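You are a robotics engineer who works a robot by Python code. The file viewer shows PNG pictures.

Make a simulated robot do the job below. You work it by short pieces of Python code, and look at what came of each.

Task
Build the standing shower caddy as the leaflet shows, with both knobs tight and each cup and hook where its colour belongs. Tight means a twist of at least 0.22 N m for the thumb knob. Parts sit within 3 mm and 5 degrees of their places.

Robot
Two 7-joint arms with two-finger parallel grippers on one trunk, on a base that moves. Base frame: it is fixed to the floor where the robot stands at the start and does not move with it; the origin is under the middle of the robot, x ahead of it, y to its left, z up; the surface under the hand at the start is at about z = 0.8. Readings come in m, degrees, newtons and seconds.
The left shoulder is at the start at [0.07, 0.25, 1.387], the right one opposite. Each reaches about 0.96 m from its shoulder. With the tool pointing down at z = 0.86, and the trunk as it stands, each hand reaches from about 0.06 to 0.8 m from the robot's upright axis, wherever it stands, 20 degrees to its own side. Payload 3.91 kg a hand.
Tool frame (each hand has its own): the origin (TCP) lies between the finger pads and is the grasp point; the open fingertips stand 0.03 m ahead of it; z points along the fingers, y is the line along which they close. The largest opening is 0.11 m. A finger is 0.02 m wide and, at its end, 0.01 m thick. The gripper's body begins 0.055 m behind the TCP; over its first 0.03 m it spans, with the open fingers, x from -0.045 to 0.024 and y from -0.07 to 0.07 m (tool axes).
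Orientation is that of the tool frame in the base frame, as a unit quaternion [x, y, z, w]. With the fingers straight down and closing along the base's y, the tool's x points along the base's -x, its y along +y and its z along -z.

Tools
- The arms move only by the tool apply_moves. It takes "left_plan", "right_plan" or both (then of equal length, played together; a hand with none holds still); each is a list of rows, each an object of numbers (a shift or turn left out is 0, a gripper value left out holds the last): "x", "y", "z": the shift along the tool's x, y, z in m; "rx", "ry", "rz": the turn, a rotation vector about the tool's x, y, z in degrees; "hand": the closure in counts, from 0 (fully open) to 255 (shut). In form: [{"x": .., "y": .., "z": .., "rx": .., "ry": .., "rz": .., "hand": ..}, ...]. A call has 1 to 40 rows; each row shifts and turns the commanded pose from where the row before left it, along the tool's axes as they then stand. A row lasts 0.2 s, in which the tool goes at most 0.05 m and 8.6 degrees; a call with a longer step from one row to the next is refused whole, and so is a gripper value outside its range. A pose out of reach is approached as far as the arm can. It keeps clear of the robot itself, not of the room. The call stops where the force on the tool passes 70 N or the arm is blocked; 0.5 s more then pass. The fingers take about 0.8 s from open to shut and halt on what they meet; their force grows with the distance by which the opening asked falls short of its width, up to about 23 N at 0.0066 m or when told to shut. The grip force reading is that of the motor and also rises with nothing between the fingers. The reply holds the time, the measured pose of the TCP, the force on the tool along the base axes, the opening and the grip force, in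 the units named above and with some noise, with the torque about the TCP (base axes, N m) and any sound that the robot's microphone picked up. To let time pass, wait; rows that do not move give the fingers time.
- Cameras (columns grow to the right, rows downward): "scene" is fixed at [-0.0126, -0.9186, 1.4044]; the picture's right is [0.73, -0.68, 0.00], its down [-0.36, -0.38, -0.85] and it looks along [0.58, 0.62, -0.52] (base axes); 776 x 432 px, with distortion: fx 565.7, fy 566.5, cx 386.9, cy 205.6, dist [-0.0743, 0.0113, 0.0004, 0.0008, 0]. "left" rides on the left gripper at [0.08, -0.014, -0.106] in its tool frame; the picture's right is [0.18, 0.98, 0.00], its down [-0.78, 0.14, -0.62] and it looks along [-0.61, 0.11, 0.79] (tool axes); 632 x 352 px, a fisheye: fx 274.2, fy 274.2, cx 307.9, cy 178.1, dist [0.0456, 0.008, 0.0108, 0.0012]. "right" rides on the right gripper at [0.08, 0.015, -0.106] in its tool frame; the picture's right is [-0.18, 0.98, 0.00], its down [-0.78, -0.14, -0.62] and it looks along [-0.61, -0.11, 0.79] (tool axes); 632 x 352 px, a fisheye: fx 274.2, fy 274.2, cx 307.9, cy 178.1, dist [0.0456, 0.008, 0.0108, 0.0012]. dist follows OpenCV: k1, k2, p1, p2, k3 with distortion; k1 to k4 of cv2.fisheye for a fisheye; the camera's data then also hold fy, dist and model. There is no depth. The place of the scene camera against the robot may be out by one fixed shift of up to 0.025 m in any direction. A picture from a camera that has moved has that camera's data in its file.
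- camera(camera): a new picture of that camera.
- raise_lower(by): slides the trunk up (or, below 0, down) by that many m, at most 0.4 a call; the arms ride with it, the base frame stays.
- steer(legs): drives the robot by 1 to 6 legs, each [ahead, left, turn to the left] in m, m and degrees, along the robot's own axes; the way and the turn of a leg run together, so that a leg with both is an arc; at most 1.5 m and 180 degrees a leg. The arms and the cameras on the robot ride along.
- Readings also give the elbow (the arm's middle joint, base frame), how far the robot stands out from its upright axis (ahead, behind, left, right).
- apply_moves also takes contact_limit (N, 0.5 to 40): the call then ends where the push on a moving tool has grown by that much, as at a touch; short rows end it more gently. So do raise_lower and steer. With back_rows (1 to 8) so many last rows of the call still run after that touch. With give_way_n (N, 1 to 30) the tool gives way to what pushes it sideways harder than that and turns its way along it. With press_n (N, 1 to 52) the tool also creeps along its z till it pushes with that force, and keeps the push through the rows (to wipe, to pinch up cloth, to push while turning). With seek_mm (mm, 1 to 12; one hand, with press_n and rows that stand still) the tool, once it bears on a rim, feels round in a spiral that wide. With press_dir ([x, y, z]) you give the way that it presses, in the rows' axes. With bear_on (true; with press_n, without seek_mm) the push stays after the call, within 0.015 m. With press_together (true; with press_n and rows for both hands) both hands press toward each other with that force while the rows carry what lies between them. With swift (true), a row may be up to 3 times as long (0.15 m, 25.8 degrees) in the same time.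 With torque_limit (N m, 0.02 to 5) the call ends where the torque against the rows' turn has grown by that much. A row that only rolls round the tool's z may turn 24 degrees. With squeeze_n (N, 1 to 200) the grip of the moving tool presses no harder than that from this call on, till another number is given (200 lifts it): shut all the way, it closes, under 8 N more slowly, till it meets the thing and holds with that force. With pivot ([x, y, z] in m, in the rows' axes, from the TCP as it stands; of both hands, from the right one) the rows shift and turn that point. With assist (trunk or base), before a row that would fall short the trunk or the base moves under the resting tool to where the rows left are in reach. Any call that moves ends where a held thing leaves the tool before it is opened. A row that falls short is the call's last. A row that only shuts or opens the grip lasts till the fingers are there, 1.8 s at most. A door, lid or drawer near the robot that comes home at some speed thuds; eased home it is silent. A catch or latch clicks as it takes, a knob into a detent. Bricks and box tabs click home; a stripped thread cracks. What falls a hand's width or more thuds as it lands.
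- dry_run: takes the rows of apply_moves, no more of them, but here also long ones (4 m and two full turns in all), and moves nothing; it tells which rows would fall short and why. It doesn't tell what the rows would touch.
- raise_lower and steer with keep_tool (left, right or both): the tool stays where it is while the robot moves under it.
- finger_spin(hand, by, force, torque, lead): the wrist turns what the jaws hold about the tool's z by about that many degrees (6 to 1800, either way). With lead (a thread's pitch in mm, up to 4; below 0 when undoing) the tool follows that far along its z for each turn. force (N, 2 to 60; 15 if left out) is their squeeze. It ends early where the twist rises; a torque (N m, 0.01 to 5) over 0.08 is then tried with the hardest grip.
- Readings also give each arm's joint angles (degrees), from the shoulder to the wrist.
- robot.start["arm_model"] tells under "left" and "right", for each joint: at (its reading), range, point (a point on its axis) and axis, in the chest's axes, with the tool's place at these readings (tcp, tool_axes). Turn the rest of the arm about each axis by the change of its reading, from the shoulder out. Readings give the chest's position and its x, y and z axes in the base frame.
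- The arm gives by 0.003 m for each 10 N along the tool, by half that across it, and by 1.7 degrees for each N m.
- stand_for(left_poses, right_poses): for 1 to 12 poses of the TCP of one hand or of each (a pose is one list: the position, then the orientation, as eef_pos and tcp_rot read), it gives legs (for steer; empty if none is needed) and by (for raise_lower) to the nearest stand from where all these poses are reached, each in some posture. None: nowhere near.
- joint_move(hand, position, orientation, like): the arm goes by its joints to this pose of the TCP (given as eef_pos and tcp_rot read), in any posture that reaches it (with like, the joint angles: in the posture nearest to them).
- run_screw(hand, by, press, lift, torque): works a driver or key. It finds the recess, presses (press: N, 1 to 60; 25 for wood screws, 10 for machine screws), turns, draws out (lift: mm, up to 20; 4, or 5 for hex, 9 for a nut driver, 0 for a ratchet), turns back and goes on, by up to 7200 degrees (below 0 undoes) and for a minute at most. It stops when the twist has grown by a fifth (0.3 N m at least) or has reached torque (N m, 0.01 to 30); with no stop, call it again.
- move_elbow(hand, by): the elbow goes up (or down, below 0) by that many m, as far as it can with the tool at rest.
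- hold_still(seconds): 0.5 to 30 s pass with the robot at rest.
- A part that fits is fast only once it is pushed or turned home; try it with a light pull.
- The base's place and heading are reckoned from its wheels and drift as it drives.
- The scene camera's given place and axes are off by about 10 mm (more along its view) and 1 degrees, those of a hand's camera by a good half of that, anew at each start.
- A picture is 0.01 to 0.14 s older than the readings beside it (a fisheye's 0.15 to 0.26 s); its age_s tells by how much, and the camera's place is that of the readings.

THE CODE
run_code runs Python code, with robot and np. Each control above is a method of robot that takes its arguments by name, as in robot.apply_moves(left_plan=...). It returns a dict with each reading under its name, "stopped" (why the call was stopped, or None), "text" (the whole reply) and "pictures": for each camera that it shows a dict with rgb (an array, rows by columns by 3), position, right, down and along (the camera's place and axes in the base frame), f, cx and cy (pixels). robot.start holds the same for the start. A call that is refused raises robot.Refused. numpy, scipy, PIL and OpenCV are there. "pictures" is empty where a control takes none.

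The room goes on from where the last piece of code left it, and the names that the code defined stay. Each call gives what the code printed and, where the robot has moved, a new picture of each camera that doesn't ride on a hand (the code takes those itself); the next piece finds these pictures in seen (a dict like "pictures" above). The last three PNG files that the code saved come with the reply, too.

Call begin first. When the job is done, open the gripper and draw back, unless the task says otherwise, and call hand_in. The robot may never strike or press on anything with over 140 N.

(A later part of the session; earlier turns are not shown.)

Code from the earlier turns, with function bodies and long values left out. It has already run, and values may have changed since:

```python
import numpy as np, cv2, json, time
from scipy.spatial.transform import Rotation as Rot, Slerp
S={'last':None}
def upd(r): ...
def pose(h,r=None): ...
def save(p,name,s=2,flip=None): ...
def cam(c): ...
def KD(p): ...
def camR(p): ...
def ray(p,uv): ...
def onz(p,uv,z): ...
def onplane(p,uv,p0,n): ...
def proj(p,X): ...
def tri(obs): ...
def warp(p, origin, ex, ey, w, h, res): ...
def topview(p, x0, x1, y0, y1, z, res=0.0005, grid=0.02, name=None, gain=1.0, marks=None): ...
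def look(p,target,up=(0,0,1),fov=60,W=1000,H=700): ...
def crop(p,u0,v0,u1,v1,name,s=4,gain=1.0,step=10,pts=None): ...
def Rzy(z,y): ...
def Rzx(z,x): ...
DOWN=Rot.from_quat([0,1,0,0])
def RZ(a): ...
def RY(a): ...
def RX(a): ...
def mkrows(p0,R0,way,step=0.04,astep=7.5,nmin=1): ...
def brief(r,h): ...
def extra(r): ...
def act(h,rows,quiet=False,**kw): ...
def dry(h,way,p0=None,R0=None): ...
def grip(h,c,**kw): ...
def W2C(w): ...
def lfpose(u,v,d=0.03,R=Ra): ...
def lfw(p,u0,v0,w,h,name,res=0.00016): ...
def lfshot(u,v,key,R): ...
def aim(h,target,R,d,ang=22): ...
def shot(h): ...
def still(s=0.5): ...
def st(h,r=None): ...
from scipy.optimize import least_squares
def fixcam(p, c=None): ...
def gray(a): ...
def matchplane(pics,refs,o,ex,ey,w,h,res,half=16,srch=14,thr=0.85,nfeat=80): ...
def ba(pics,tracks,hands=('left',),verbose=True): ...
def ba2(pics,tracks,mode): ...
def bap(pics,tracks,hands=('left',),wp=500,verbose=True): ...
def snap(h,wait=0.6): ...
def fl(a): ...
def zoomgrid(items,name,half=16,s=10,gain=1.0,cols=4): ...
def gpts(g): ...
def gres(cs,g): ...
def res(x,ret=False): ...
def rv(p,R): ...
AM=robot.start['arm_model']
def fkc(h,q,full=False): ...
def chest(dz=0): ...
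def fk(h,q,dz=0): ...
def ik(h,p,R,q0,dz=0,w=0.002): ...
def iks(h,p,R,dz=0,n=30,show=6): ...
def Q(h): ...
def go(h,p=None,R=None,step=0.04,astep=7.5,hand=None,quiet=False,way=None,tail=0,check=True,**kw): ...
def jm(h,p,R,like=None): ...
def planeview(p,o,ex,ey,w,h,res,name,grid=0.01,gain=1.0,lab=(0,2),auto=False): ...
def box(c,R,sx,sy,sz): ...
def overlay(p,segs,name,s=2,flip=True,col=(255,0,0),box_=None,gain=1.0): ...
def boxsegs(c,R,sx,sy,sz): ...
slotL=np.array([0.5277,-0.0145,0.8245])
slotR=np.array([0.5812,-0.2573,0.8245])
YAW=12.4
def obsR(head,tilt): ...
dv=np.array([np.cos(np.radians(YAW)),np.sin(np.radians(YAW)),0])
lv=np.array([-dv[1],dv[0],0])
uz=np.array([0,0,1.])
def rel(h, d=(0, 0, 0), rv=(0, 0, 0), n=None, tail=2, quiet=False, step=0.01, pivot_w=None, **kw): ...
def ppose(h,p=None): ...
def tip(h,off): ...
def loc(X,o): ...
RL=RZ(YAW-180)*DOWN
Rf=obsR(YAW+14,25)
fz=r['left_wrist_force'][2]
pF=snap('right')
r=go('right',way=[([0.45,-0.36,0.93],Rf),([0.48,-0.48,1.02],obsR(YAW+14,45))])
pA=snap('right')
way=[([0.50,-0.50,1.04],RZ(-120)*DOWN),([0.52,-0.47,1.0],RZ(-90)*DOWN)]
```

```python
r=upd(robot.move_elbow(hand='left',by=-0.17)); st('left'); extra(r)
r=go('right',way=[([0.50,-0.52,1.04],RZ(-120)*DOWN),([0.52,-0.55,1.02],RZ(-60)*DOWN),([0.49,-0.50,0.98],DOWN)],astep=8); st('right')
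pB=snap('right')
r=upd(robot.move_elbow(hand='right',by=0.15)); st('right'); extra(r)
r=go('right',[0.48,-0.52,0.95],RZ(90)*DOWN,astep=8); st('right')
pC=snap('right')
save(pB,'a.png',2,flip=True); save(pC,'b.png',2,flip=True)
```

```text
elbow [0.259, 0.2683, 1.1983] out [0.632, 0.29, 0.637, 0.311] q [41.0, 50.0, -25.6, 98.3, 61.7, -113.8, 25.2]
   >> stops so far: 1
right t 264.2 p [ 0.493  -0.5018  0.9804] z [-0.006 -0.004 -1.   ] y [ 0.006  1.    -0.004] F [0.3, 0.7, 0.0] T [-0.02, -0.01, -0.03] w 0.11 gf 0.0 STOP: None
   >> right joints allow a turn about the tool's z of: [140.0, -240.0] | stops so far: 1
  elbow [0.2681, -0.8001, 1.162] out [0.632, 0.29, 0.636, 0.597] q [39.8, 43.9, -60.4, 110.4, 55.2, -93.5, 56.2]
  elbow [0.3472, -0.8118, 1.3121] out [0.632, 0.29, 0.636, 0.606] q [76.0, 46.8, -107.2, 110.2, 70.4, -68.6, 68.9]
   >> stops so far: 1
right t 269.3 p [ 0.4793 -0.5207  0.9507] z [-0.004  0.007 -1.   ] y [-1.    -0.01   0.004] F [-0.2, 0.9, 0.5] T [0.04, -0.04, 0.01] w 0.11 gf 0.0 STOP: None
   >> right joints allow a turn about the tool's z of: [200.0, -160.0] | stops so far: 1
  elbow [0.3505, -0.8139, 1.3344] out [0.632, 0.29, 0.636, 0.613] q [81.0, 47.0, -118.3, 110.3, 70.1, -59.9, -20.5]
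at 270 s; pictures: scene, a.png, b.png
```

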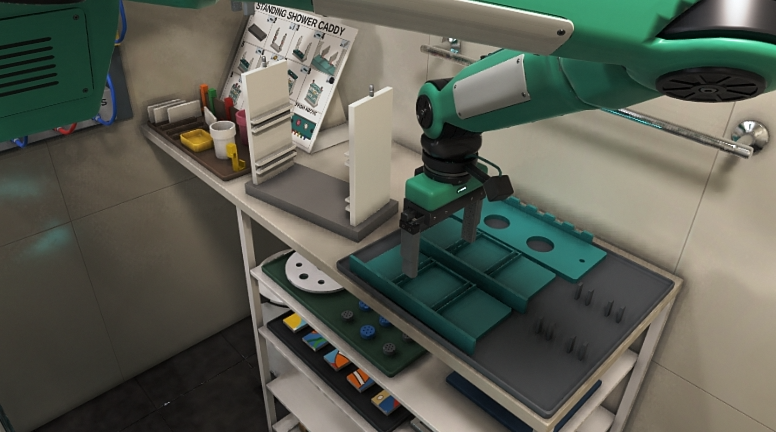

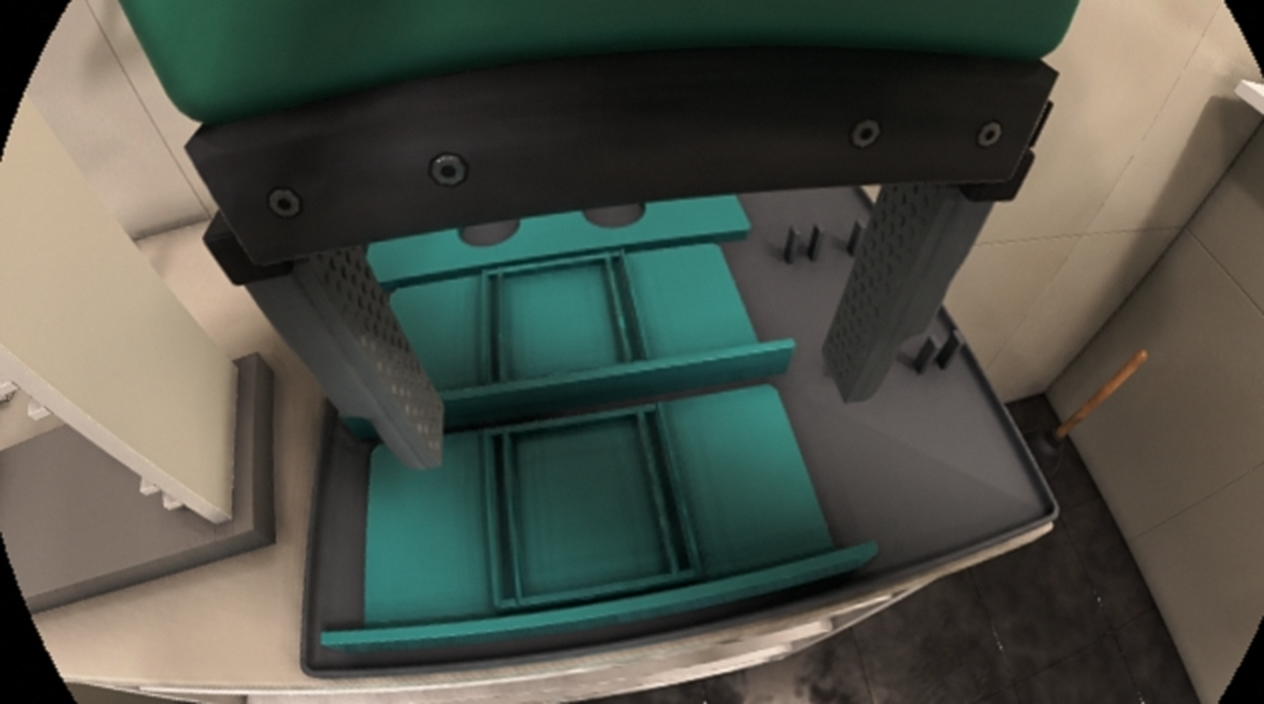

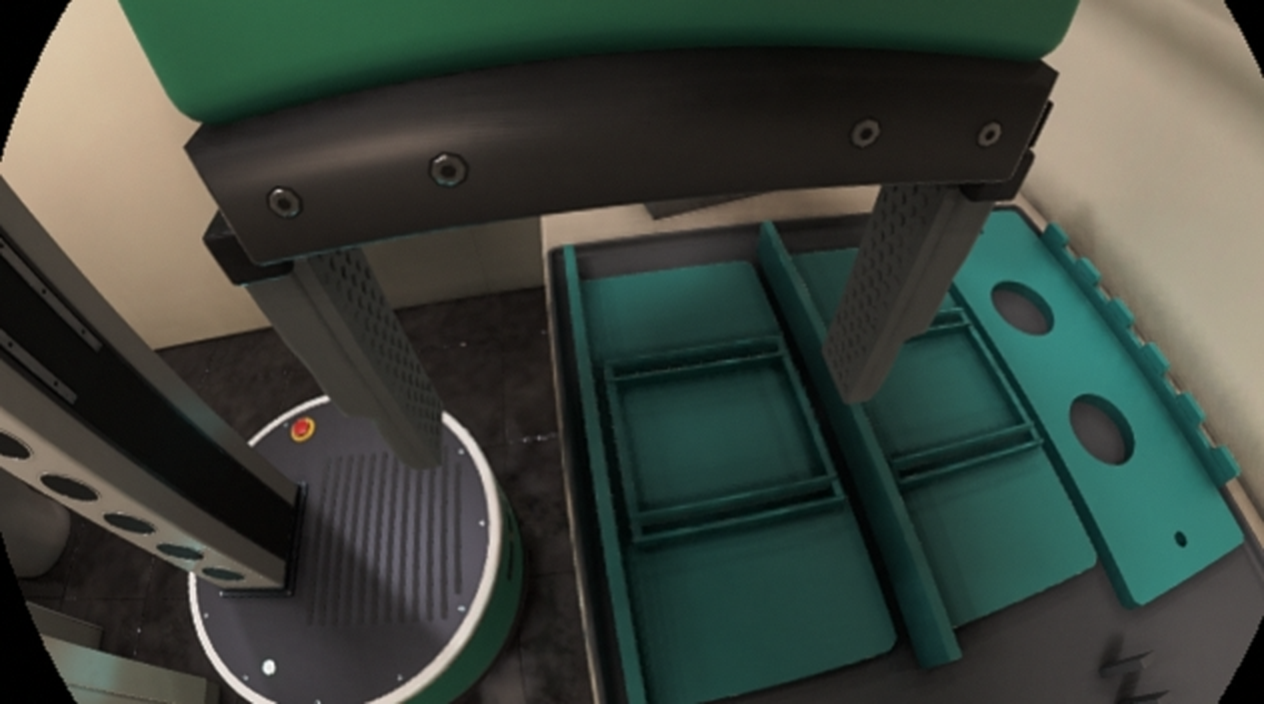

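```python
pts={'lip1 L top':((322,636),(570,246)),'lip2 R top':((793,343),(951,657)),'rib FL':((496,604),(606,364)),'rib FR':((697,570),(636,544)),'rib BR':((661,405),(844,495)),'rib BL':((484,431),(779,337)),'plate BR':((777,387),(895,647)),'plate BL':((371,449),(751,263))}
for k,(a,b) in pts.items(): print(k,*tri([(pB,fl(a)),(pC,fl(b))]))
planeview(pB,[0.60,-0.32,0.8205],[0,-1,0],[-1,0,0],0.30,0.17,0.0002,'a.png',lab=(1,0),auto=True)
planeview(pC,[0.60,-0.32,0.8205],[0,-1,0],[-1,0,0],0.30,0.17,0.0002,'b.png',lab=(1,0),auto=True)
```

```text
lip1 L top [ 0.4606 -0.3469  0.8321] [0.3 0.2]
lip2 R top [ 0.5848 -0.6034  0.8335] [0.4 0.5]
rib FL [ 0.4721 -0.4292  0.8217] [0.6 0.5]
rib FR [ 0.4737 -0.5237  0.819 ] [1.7 1.8]
rib BR [ 0.5656 -0.5227  0.8241] [1.1 1.3]
rib BL [ 0.566  -0.4266  0.8203] [0. 0.]
plate BR [ 0.5703 -0.5922  0.8145] [0.6 0.8]
plate BL [ 0.5736 -0.3527  0.8045] [0.7 0.6]
at 270 s; pictures: a.png, b.png
```

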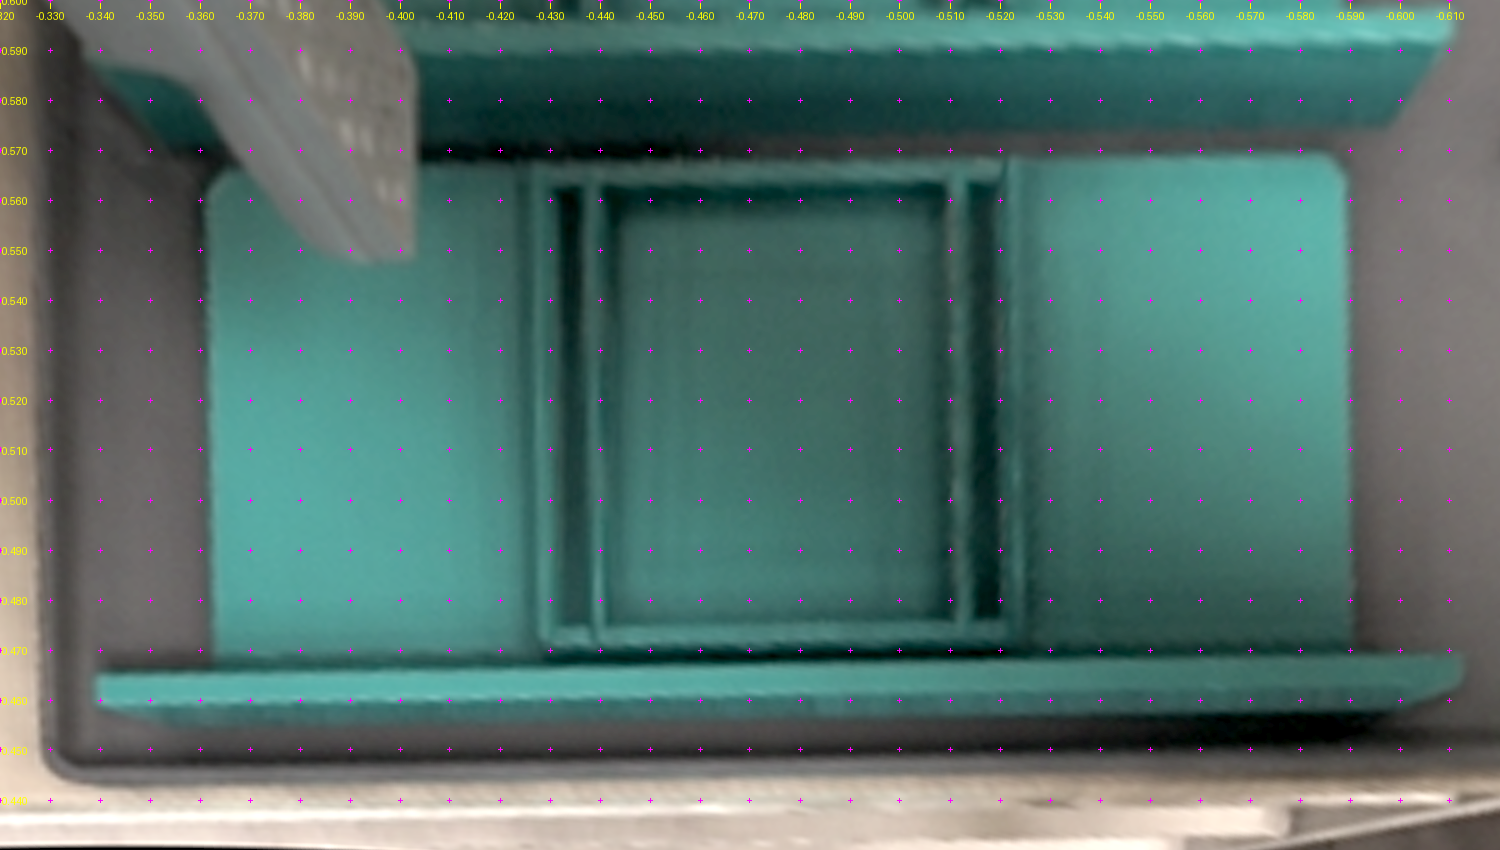

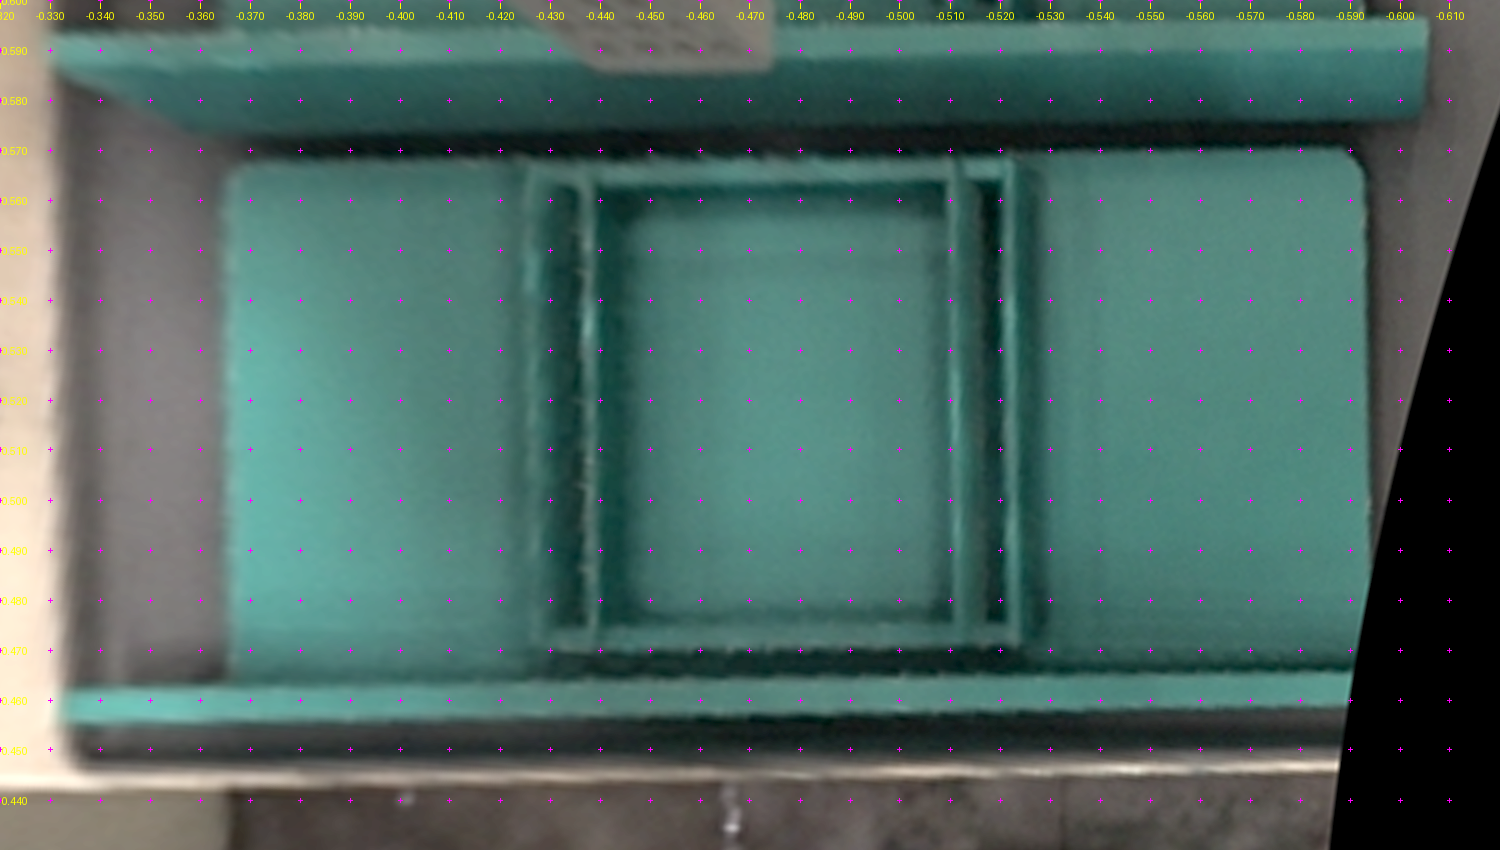

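```python
Rs=RZ(90.7)*DOWN
r=go('right',[0.4612,-0.476,0.885],Rs,hand=W2C(0.018),step=0.02,tail=3)
p=snap('right'); planeview(p,[0.50,-0.40,0.833],[0,-1,0],[-1,0,0],0.16,0.07,0.00015,'a.png',lab=(1,0),auto=True)
r=go('right',[0.4612,-0.476,0.846],Rs,step=0.004,contact_limit=3)
p=snap('right'); save(p,'b.png',2,flip=True); brief(S['last'],'right')
```

```text
right t 271.5 p [ 0.4601 -0.4753  0.8836] z [ 0.    -0.008 -1.   ] y [-1.    -0.014  0.   ] F [-0.4, 0.1, 0.4] T [0.01, 0.0, 0.01] w 0.0185 gf 0.0 STOP: None
   >> right joints allow a turn about the tool's z of: [200.0, -170.0] | stops so far: 1
right t 274.9 p [ 0.4619 -0.4762  0.8506] z [ 0.001  0.004 -1.   ] y [-1.    -0.014 -0.001] F [-0.1, 0.0, 0.7] T [-0.03, 0.01, 0.01] w 0.0185 gf 0.0 STOP: stopped in row 10 (right hand): the force on the tool changed by as much as was asked; the commanded pose now lies on the row's line, as far along as the tool got
   >> right joints allow a turn about the tool's z of: [260.0, -170.0] | stops so far: 1 | stopped in row 10 (right hand): the force on the tool changed by as much as was asked; the commanded pose now lies on the row's line, as far along as the tool got
right t 275.4 p [ 0.4618 -0.4763  0.8506] z [ 0.001  0.007 -1.   ] y [-1.    -0.014 -0.001] F [0.8, -0.9, 0.2] T [0.01, 0.03, -0.02] w 0.0185 gf 0.1 STOP: None
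at 275 s; pictures: scene, a.png, b.png
```

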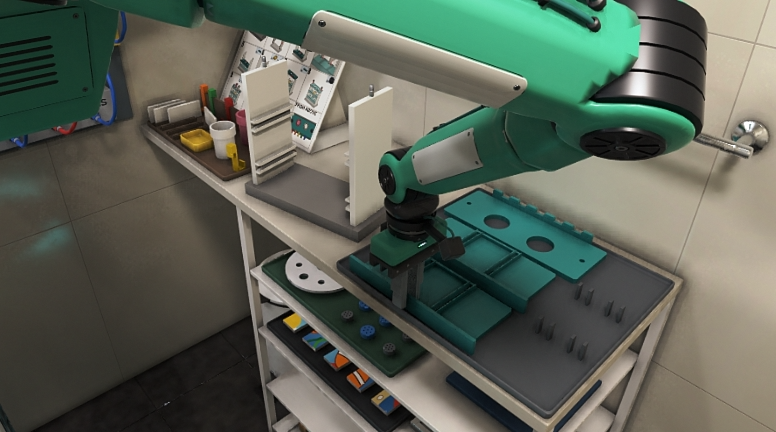

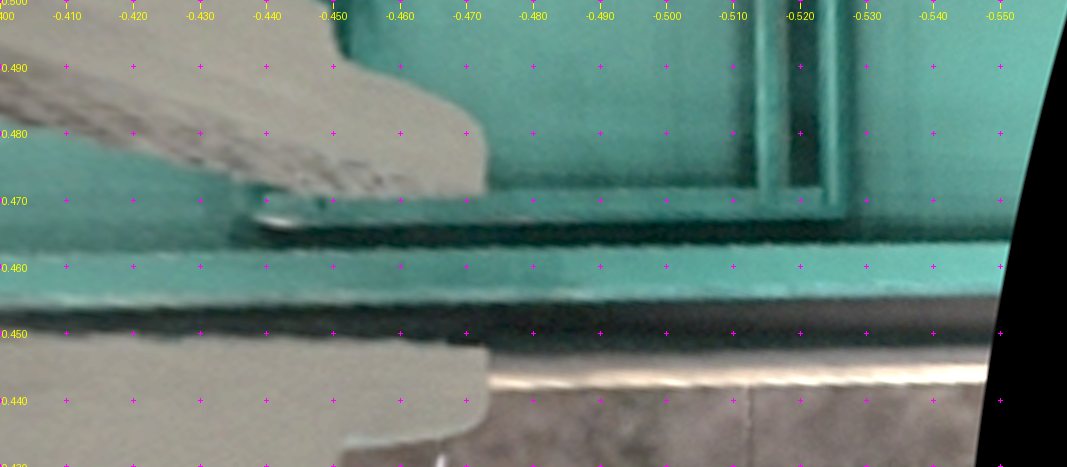

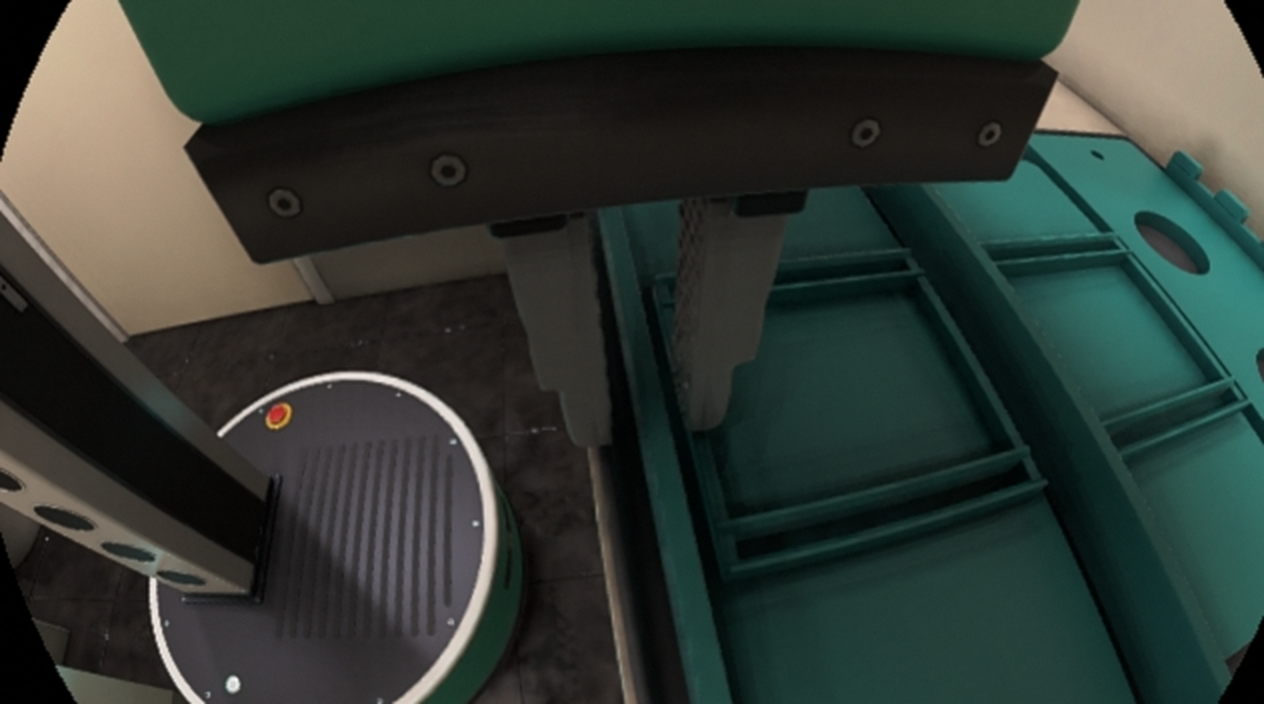

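```python
r=rel('right',[-0.0016,0,0.0008],n=1)
r=grip('right',255)
p0=snap('right'); G0=ppose('right',p0); print(G0[0])
r=rel('right',[0,0,0.04],step=0.008,tail=3)
p1=snap('right'); save(p1,'a.png',2,flip=True)
d=np.dstack([cv2.cvtColor(p0['rgb'],cv2.COLOR_RGB2GRAY),cv2.cvtColor(p1['rgb'],cv2.COLOR_RGB2GRAY),cv2.cvtColor(p1['rgb'],cv2.COLOR_RGB2GRAY)])
save(np.clip(d.astype(float)*2,0,255).astype(np.uint8)[0:250,50:380],'b.png',4,flip=True)
```

```text
right t 276.1 p [ 0.4591 -0.4757  0.8514] z [ 0.001  0.004 -1.   ] y [-1.    -0.014 -0.001] F [0.7, -0.2, -0.2] T [0.02, 0.0, 0.02] w 0.0185 gf 0.0 STOP: None
   >> right joints allow a turn about the tool's z of: [260.0, -170.0] | stops so far: 1
right t 277.1 p [ 0.459  -0.4754  0.8516] z [ 0.001  0.004 -1.   ] y [-1.    -0.014 -0.001] F [-0.3, -1.4, 0.1] T [0.21, -0.05, -0.07] w 0.0057 gf 22.8 STOP: None
   >> right joints allow a turn about the tool's z of: [260.0, -170.0] | stops so far: 1
[ 0.4583 -0.477   0.8514]
right t 279.6 p [ 0.46   -0.4769  0.8933] z [-0.004  0.004 -1.   ] y [-1.    -0.014  0.004] F [-0.3, 0.1, -1.6] T [0.02, 0.09, 0.0] w 0.0057 gf 23.1 STOP: None
   >> right joints allow a turn about the tool's z of: [200.0, -170.0] | stops so far: 1
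at 280 s; pictures: scene, a.png, b.png
```

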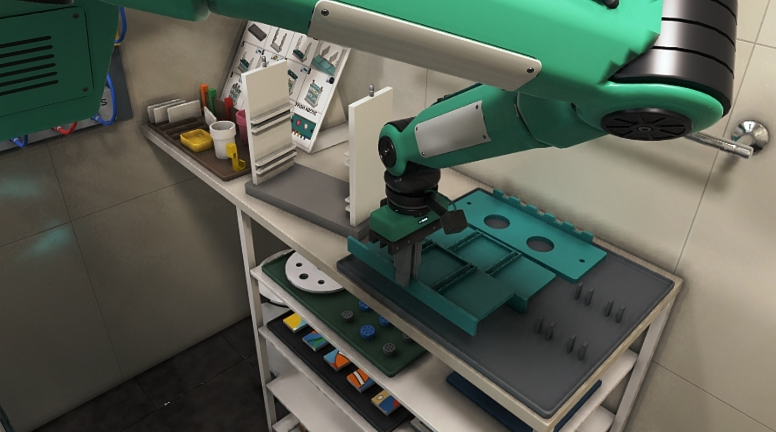

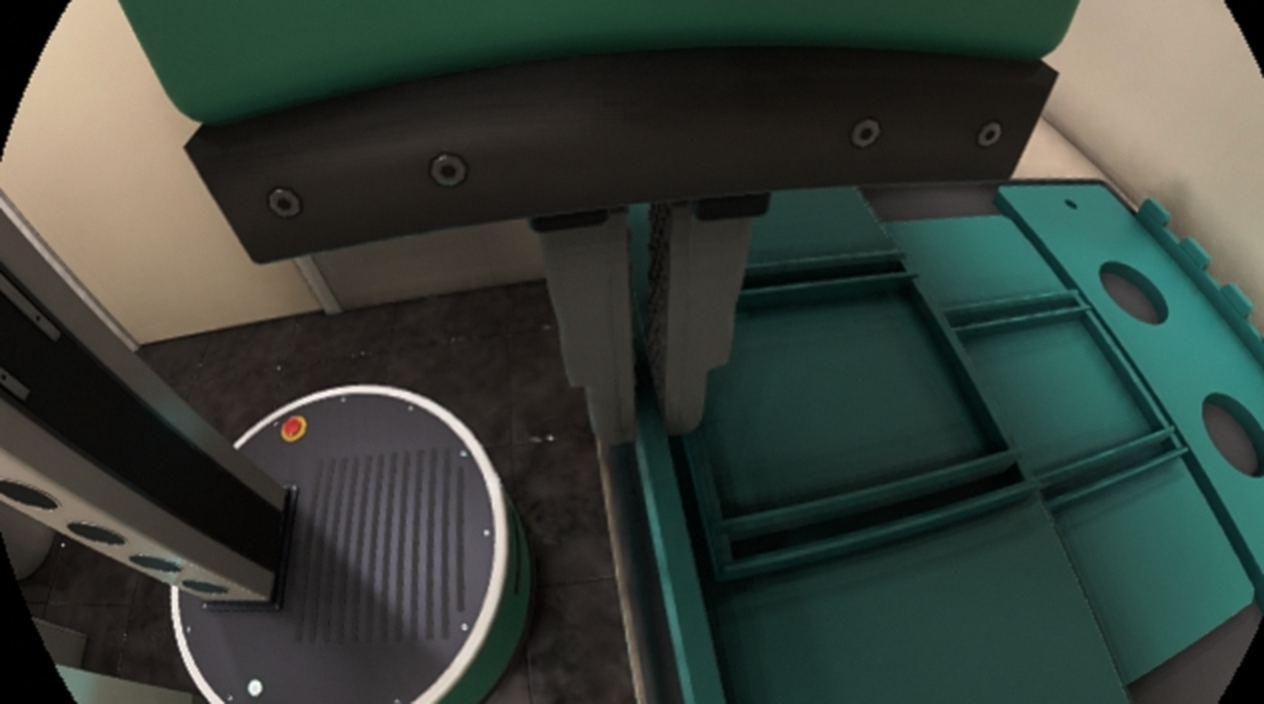

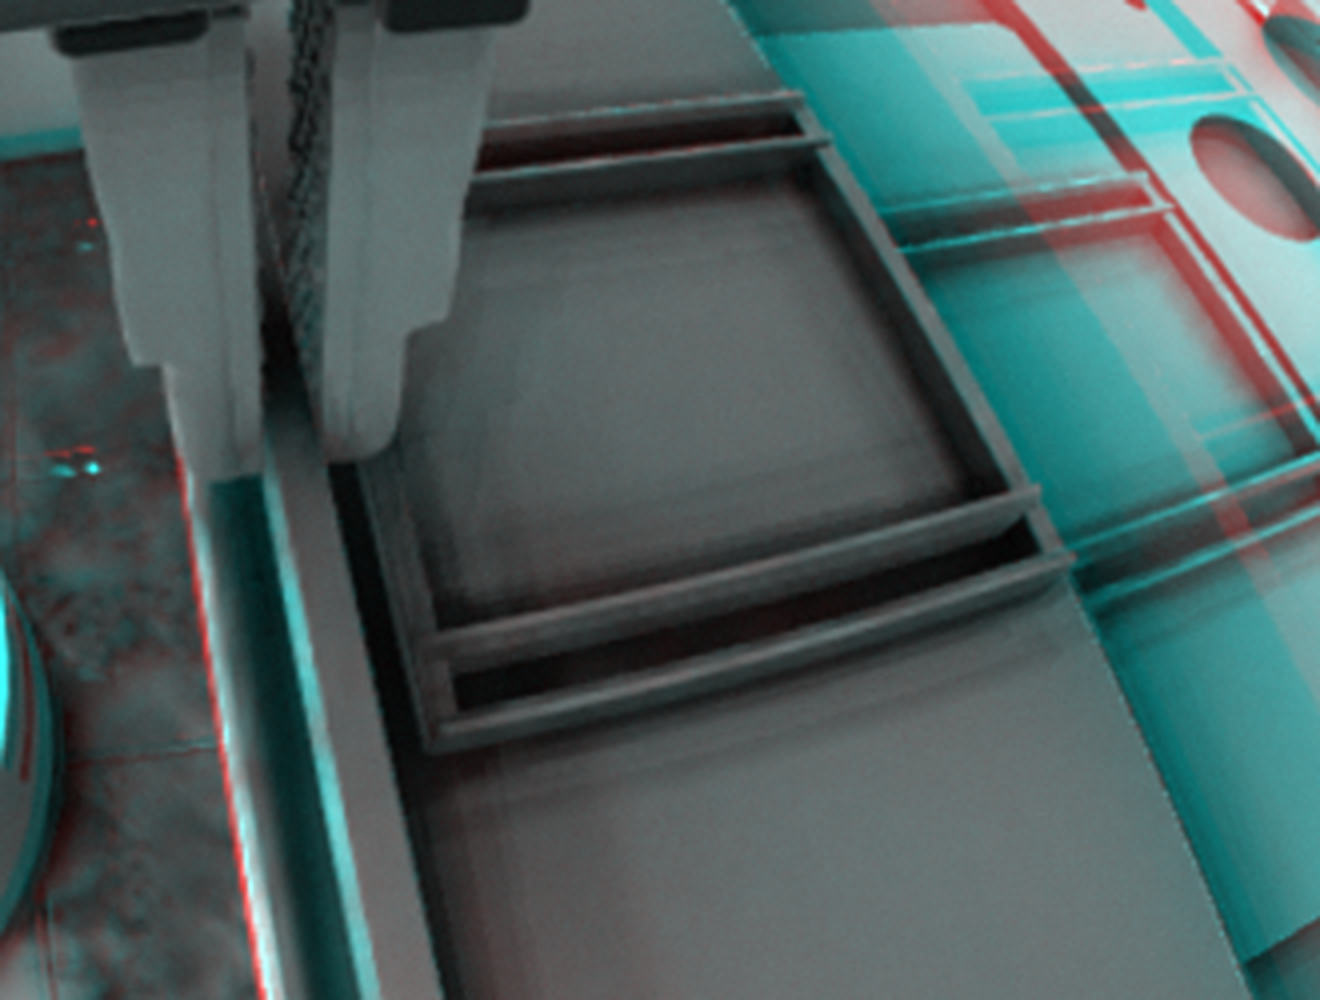

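```python
tp,tR=ppose('right',p1)
planeview(p1,tp+tR.apply([-0.07,0.02,0.031]),tR.apply([1,0,0]),tR.apply([0,-1,0]),0.15,0.15,0.00015,'a.png',lab=None,auto=True)
C=(slotL+slotR)/2; print(C)
Rs=RZ(90+YAW)*DOWN
zs=0.8245+0.0395+0.0435
pre=C-dv*0.19; pre[2]=zs
r=go('right',way=[([0.44,-0.477,0.915],RZ(90.7)*DOWN),([0.365,-0.42,0.915],Rs),([0.362,-0.19,0.912],Rs),(pre,Rs)],step=0.02,astep=4,tail=2); st('right')
p2=snap('right'); 
RC=RZ(YAW)
def caddysegs():
    s=[]
    for c in (slotL,slotR): s+=boxsegs(c+uz*0.115,RC,0.11,0.012,0.23)
    s+=boxsegs(C-uz*0.012,RC,0.13,0.29,0.024)
    return s
overlay(p2,caddysegs(),'b.png',gain=1.3)
```

```text
[ 0.5544 -0.1359  0.8245]
right t 284.8 p [ 0.3684 -0.1747  0.9047] z [ 0.  0. -1.] y [-0.976 -0.216  0.   ] F [0.5, 0.7, -1.9] T [-0.02, 0.09, 0.01] w 0.0057 gf 22.5 STOP: None
   >> right joints allow a turn about the tool's z of: [220.0, -180.0] | stops so far: 1
  elbow [0.4344, -0.5223, 1.2178] out [0.632, 0.29, 0.637, 0.315] q [65.9, 0.8, -111.8, 95.8, 62.1, -72.5, 1.7]
at 285 s; pictures: scene, a.png, b.png
```

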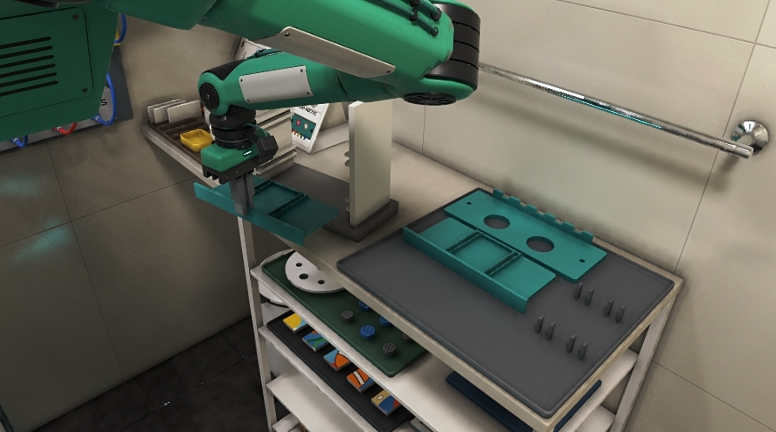

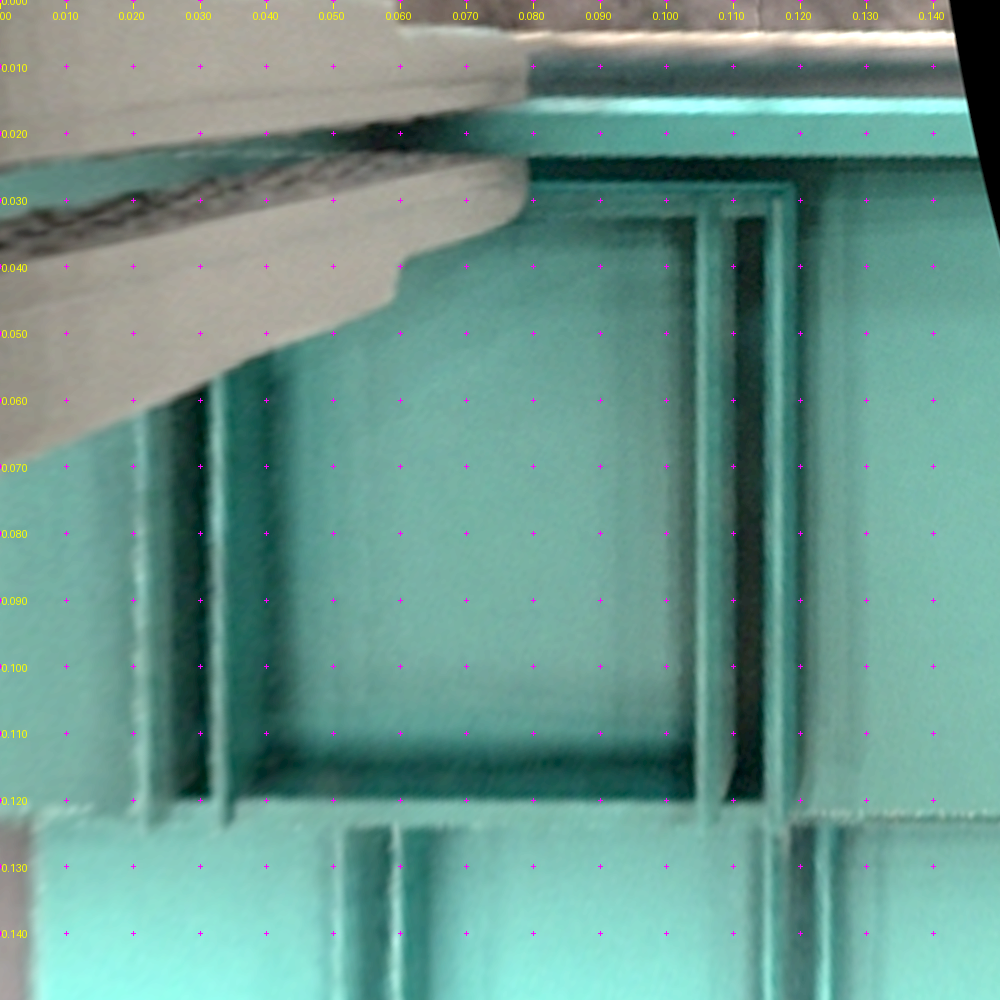

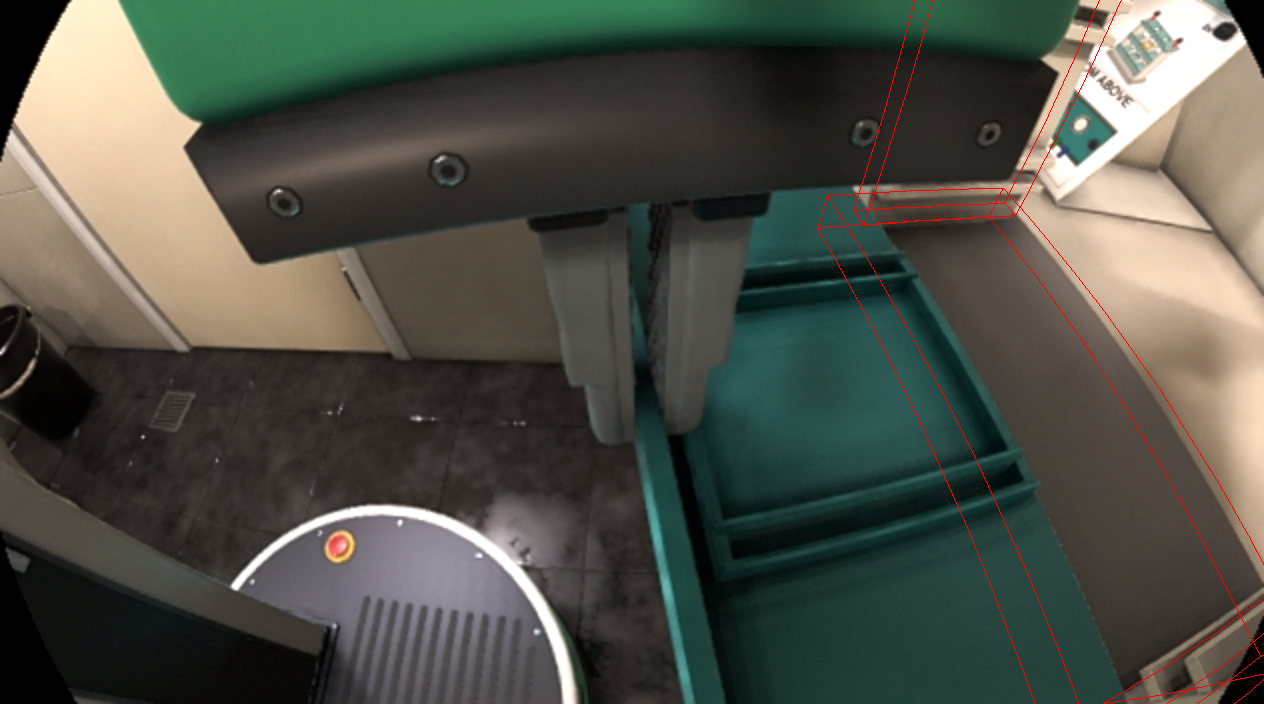

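```python
def sim(h,way,dz=0,q=None,verbose=True):
    q=Q(h) if q is None else q; p0,T0,_,_=fk(h,q,dz); R0=Rot.from_matrix(T0); lo,hi=np.array(AM[h]['range']).T; E=[]
    for p1,R1 in way:
        p1=np.array(p1,float); n=max(2,int(np.linalg.norm(p1-p0)/0.03),int(np.degrees((R0.inv()*R1).magnitude())/8))
        sl=Slerp([0,1],Rot.concatenate([R0,R1]))
        for t in np.linspace(0,1,n+1)[1:]:
            q,e=ik(h,p0+(p1-p0)*t,sl(t),q,dz); E.append(fk(h,q,dz)[2][3])
        p0,R0=p1,R1
        if verbose: print('  q',q.round(0),'err',round(e,2),'elbow',E[-1].round(3))
    E=np.array(E); print('  max elbow y',E[:,1].max().round(3)); return q
mouthL=slotL-dv*0.055-lv*0.006+uz*0.0395; print(mouthL)
Rol=RZ(-40)*RY(-20)*DOWN
pol=aim('left',mouthL,Rol,0.25,ang=20); print(pol)
way=[([0.46,0.14,1.10],RZ(-20)*RY(-10)*DOWN),(pol,Rol)]
sim('left',way); dry('left',way)
```

```text
[ 0.4753 -0.0322  0.864 ]
[0.4465 0.0102 0.9833]
  q [  8.  66. -10. 121.  66. -91.  12.] err 0.0 elbow [0.112 0.332 1.222]
  q [  4.  52. -25. 123.  48. -76.   0.] err 0.0 elbow [0.105 0.279 1.135]
  max elbow y 0.332
every row is in reach
at 285 s; pictures: scene
```

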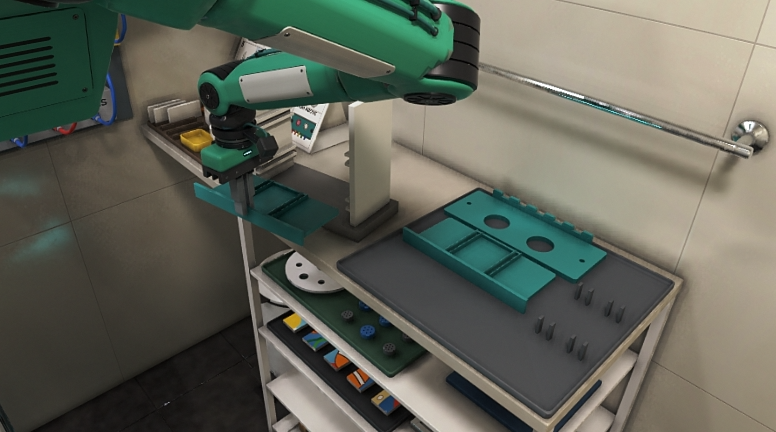

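```python
planeview(p2,C+lv*0.16+dv*0.09,-lv,-dv,0.32,0.16,0.00022,'a.png',lab=None,auto=True)
planeview(p2,slotR-dv*0.055+lv*0.04+uz*0.08,-lv,-uz,0.06,0.08,0.0001,'b.png',lab=None,auto=True)
crop(p2,0,0,110,80,'c.png',10,1.3)
```

```text
at 285 s; pictures: a.png, b.png, c.png
```

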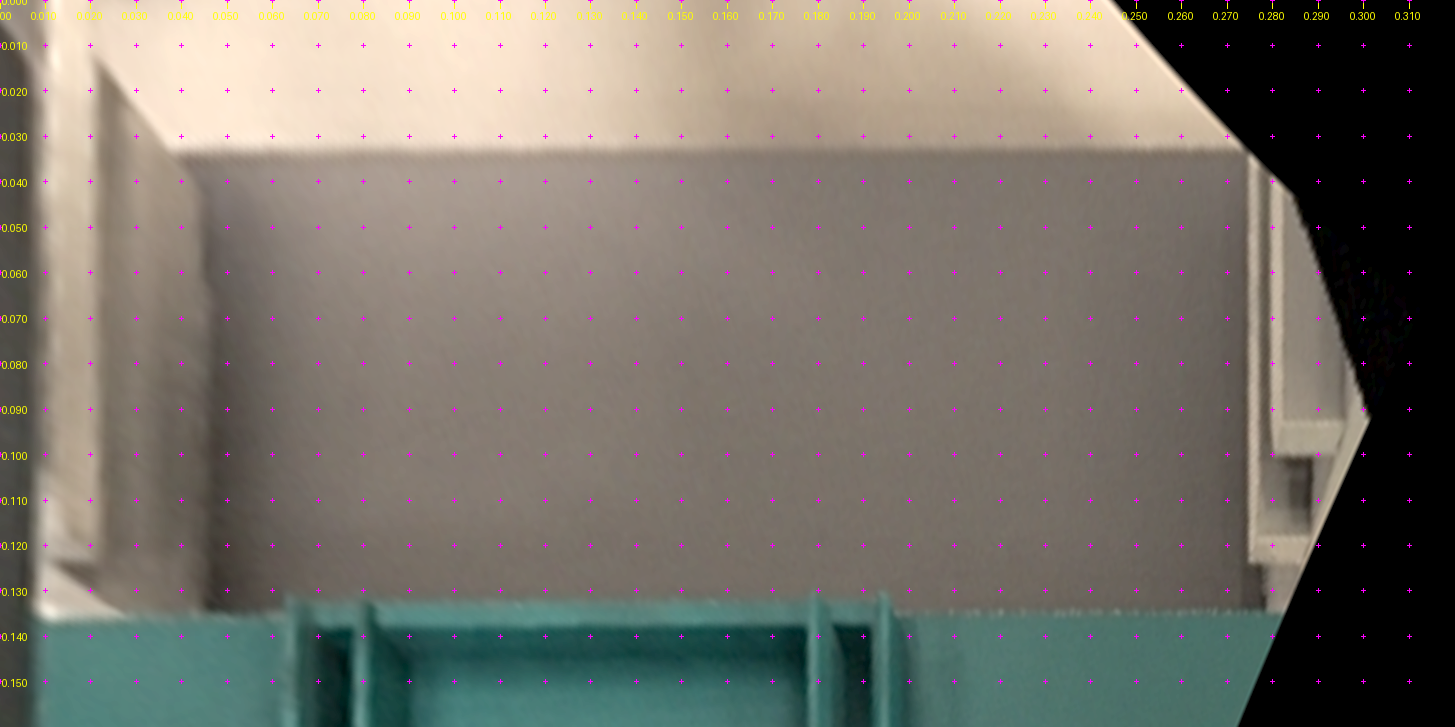

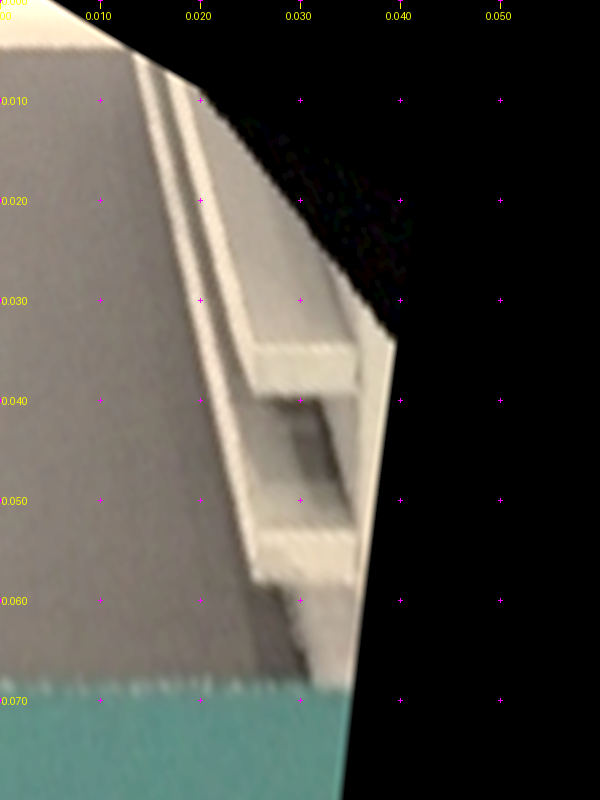

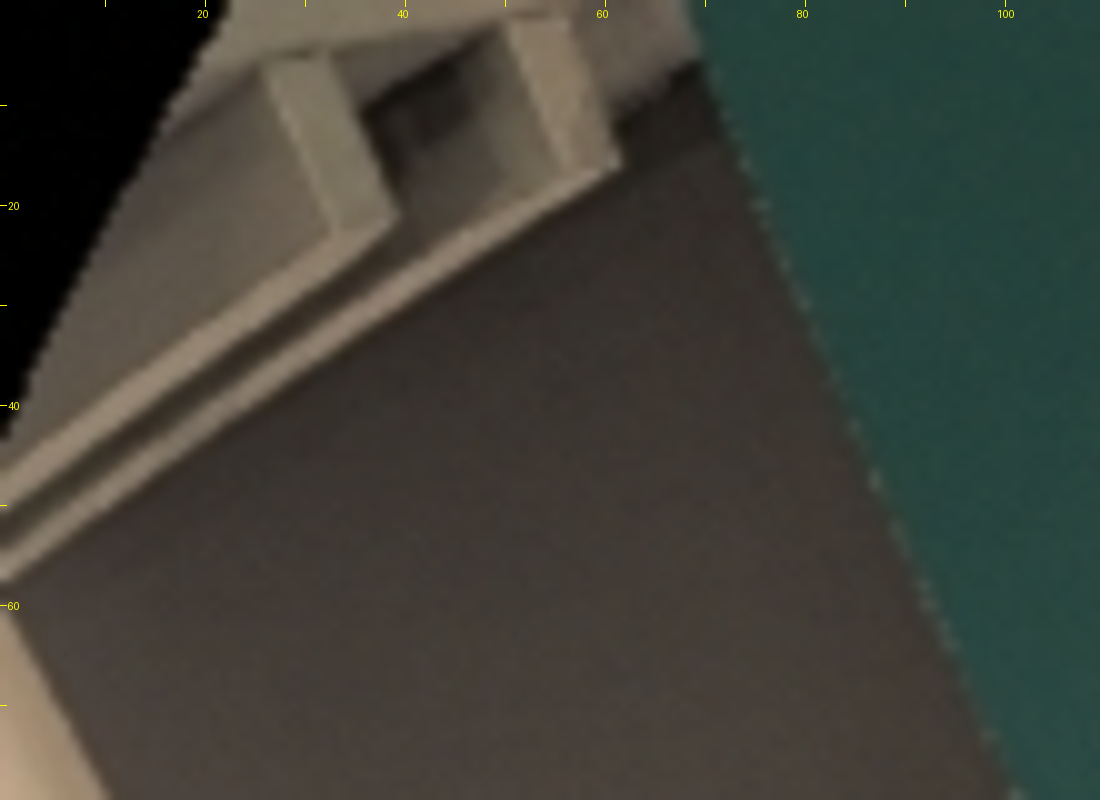

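```python
def fitpose(cons,o,Rm,prior=(0.01,0.02),verbose=True):
    # cons: list of (pic, pixel, A, B or None), model coords; pose: X=o+t+Rm*dR*A
    rays=[(np.array(p['position']),ray(p,uv)[0],np.array(A,float),None if B is None else np.array(B,float)) for p,uv,A,B in cons]
    def f(x):
        R=Rm*Rot.from_rotvec(x[3:]); t=o+Rm.apply(x[:3]); out=[]
        for c,d,A,B in rays:
            a=t+R.apply(A)-c
            if B is None:
                e=np.cross(d,a/np.linalg.norm(a)); out+=list(e*274)
            else:
                n=np.cross(a,t+R.apply(B)-c); out.append(d@n/np.linalg.norm(n)*274)
        return np.r_[out,x[:3]/prior[0]*0.4,x[3:]/prior[1]*0.4]
    s=least_squares(f,np.zeros(6),x_scale=0.01)
    if verbose: print('t mm',(s.x[:3]*1000).round(1),'rot deg',np.degrees(s.x[3:]).round(2),'res',s.fun[:-6].round(1))
    return o+Rm.apply(s.x[:3]),Rm*Rot.from_rotvec(s.x[3:])
pa=lambda u,v: proj(p2,C+lv*0.16+dv*0.09-lv*u-dv*v)[0]
pb=lambda u,v: proj(p2,slotR-dv*0.055+lv*0.04+uz*0.08-lv*u-uz*v)[0]
HW=0.1183
cons=[]
for q in [(0.06,0.0333),(0.16,0.0330),(0.26,0.0325)]: cons.append((p2,pa(*q),[0.065,-.1,0],[0.065,.1,0]))
for q in [(0.046,0.07),(0.046,0.125)]: cons.append((p2,pa(*q),[-.05,HW,0],[.05,HW,0]))
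for q in [(0.0215,0.0125),(0.036,0.031)]: cons.append((p2,pa(*q),[.055,HW,0],[.055,HW,.03]))
for q in [(0.0215,0.03),(0.0225,0.11)]: cons.append((p2,pa(*q),[-.05,HW-.01,.0273],[.05,HW-.01,.0273]))
for q in [(0.2745,0.04),(0.2745,0.12)]: cons.append((p2,pa(*q),[-.05,-HW+.01,.0273],[.05,-HW+.01,.0273]))
for q,A in [((0.0254,0.0345),[-.055,-HW+.01,.0505]),((0.0356,0.0345),[-.055,-HW,.0505]),((0.0255,0.058),[-.055,-HW+.01,.0273]),((0.0356,0.058),[-.055,-HW,.0273])]: cons.append((p2,pb(*q),A,None))
oc,Rc=fitpose(cons,C,RC)
tp,tR=ppose('right',p2)
for nm,off in [('backL',[-0.001-0.117,-0.113,0.0435]),('backR',[-0.001+0.117,-0.113,0.0435]),('lip',[-0.001,0,0.0435])]:
    print(nm,(Rc.inv().apply(tp+tR.apply(off)-oc)*1000).round(1),(RC.inv().apply(tp+tR.apply(off)-C)*1000).round(1))
```

```text
t mm [-3.5 -0.5 -2.7] rot deg [-0.11  0.15  0.27] res [ 0.1 -0.1 -0.2  0.3  0.3 -0.2  0.1 -0.5 -0.1  0.2 -0.2  0.  -0.   0.   0.  -0.1  0.   0.1  0.2  0.1 -0.   0.1 -0. ]
backL [-72.8 119.9  37.9] [-76.8 119.1  35.2]
backR [ -74.2 -114.1   37.8] [ -77.1 -114.9   35.5]
lip [-186.5    3.6   37.3] [-189.9    2.2   35. ]
at 285 s; pictures: none, as the robot has not moved
```

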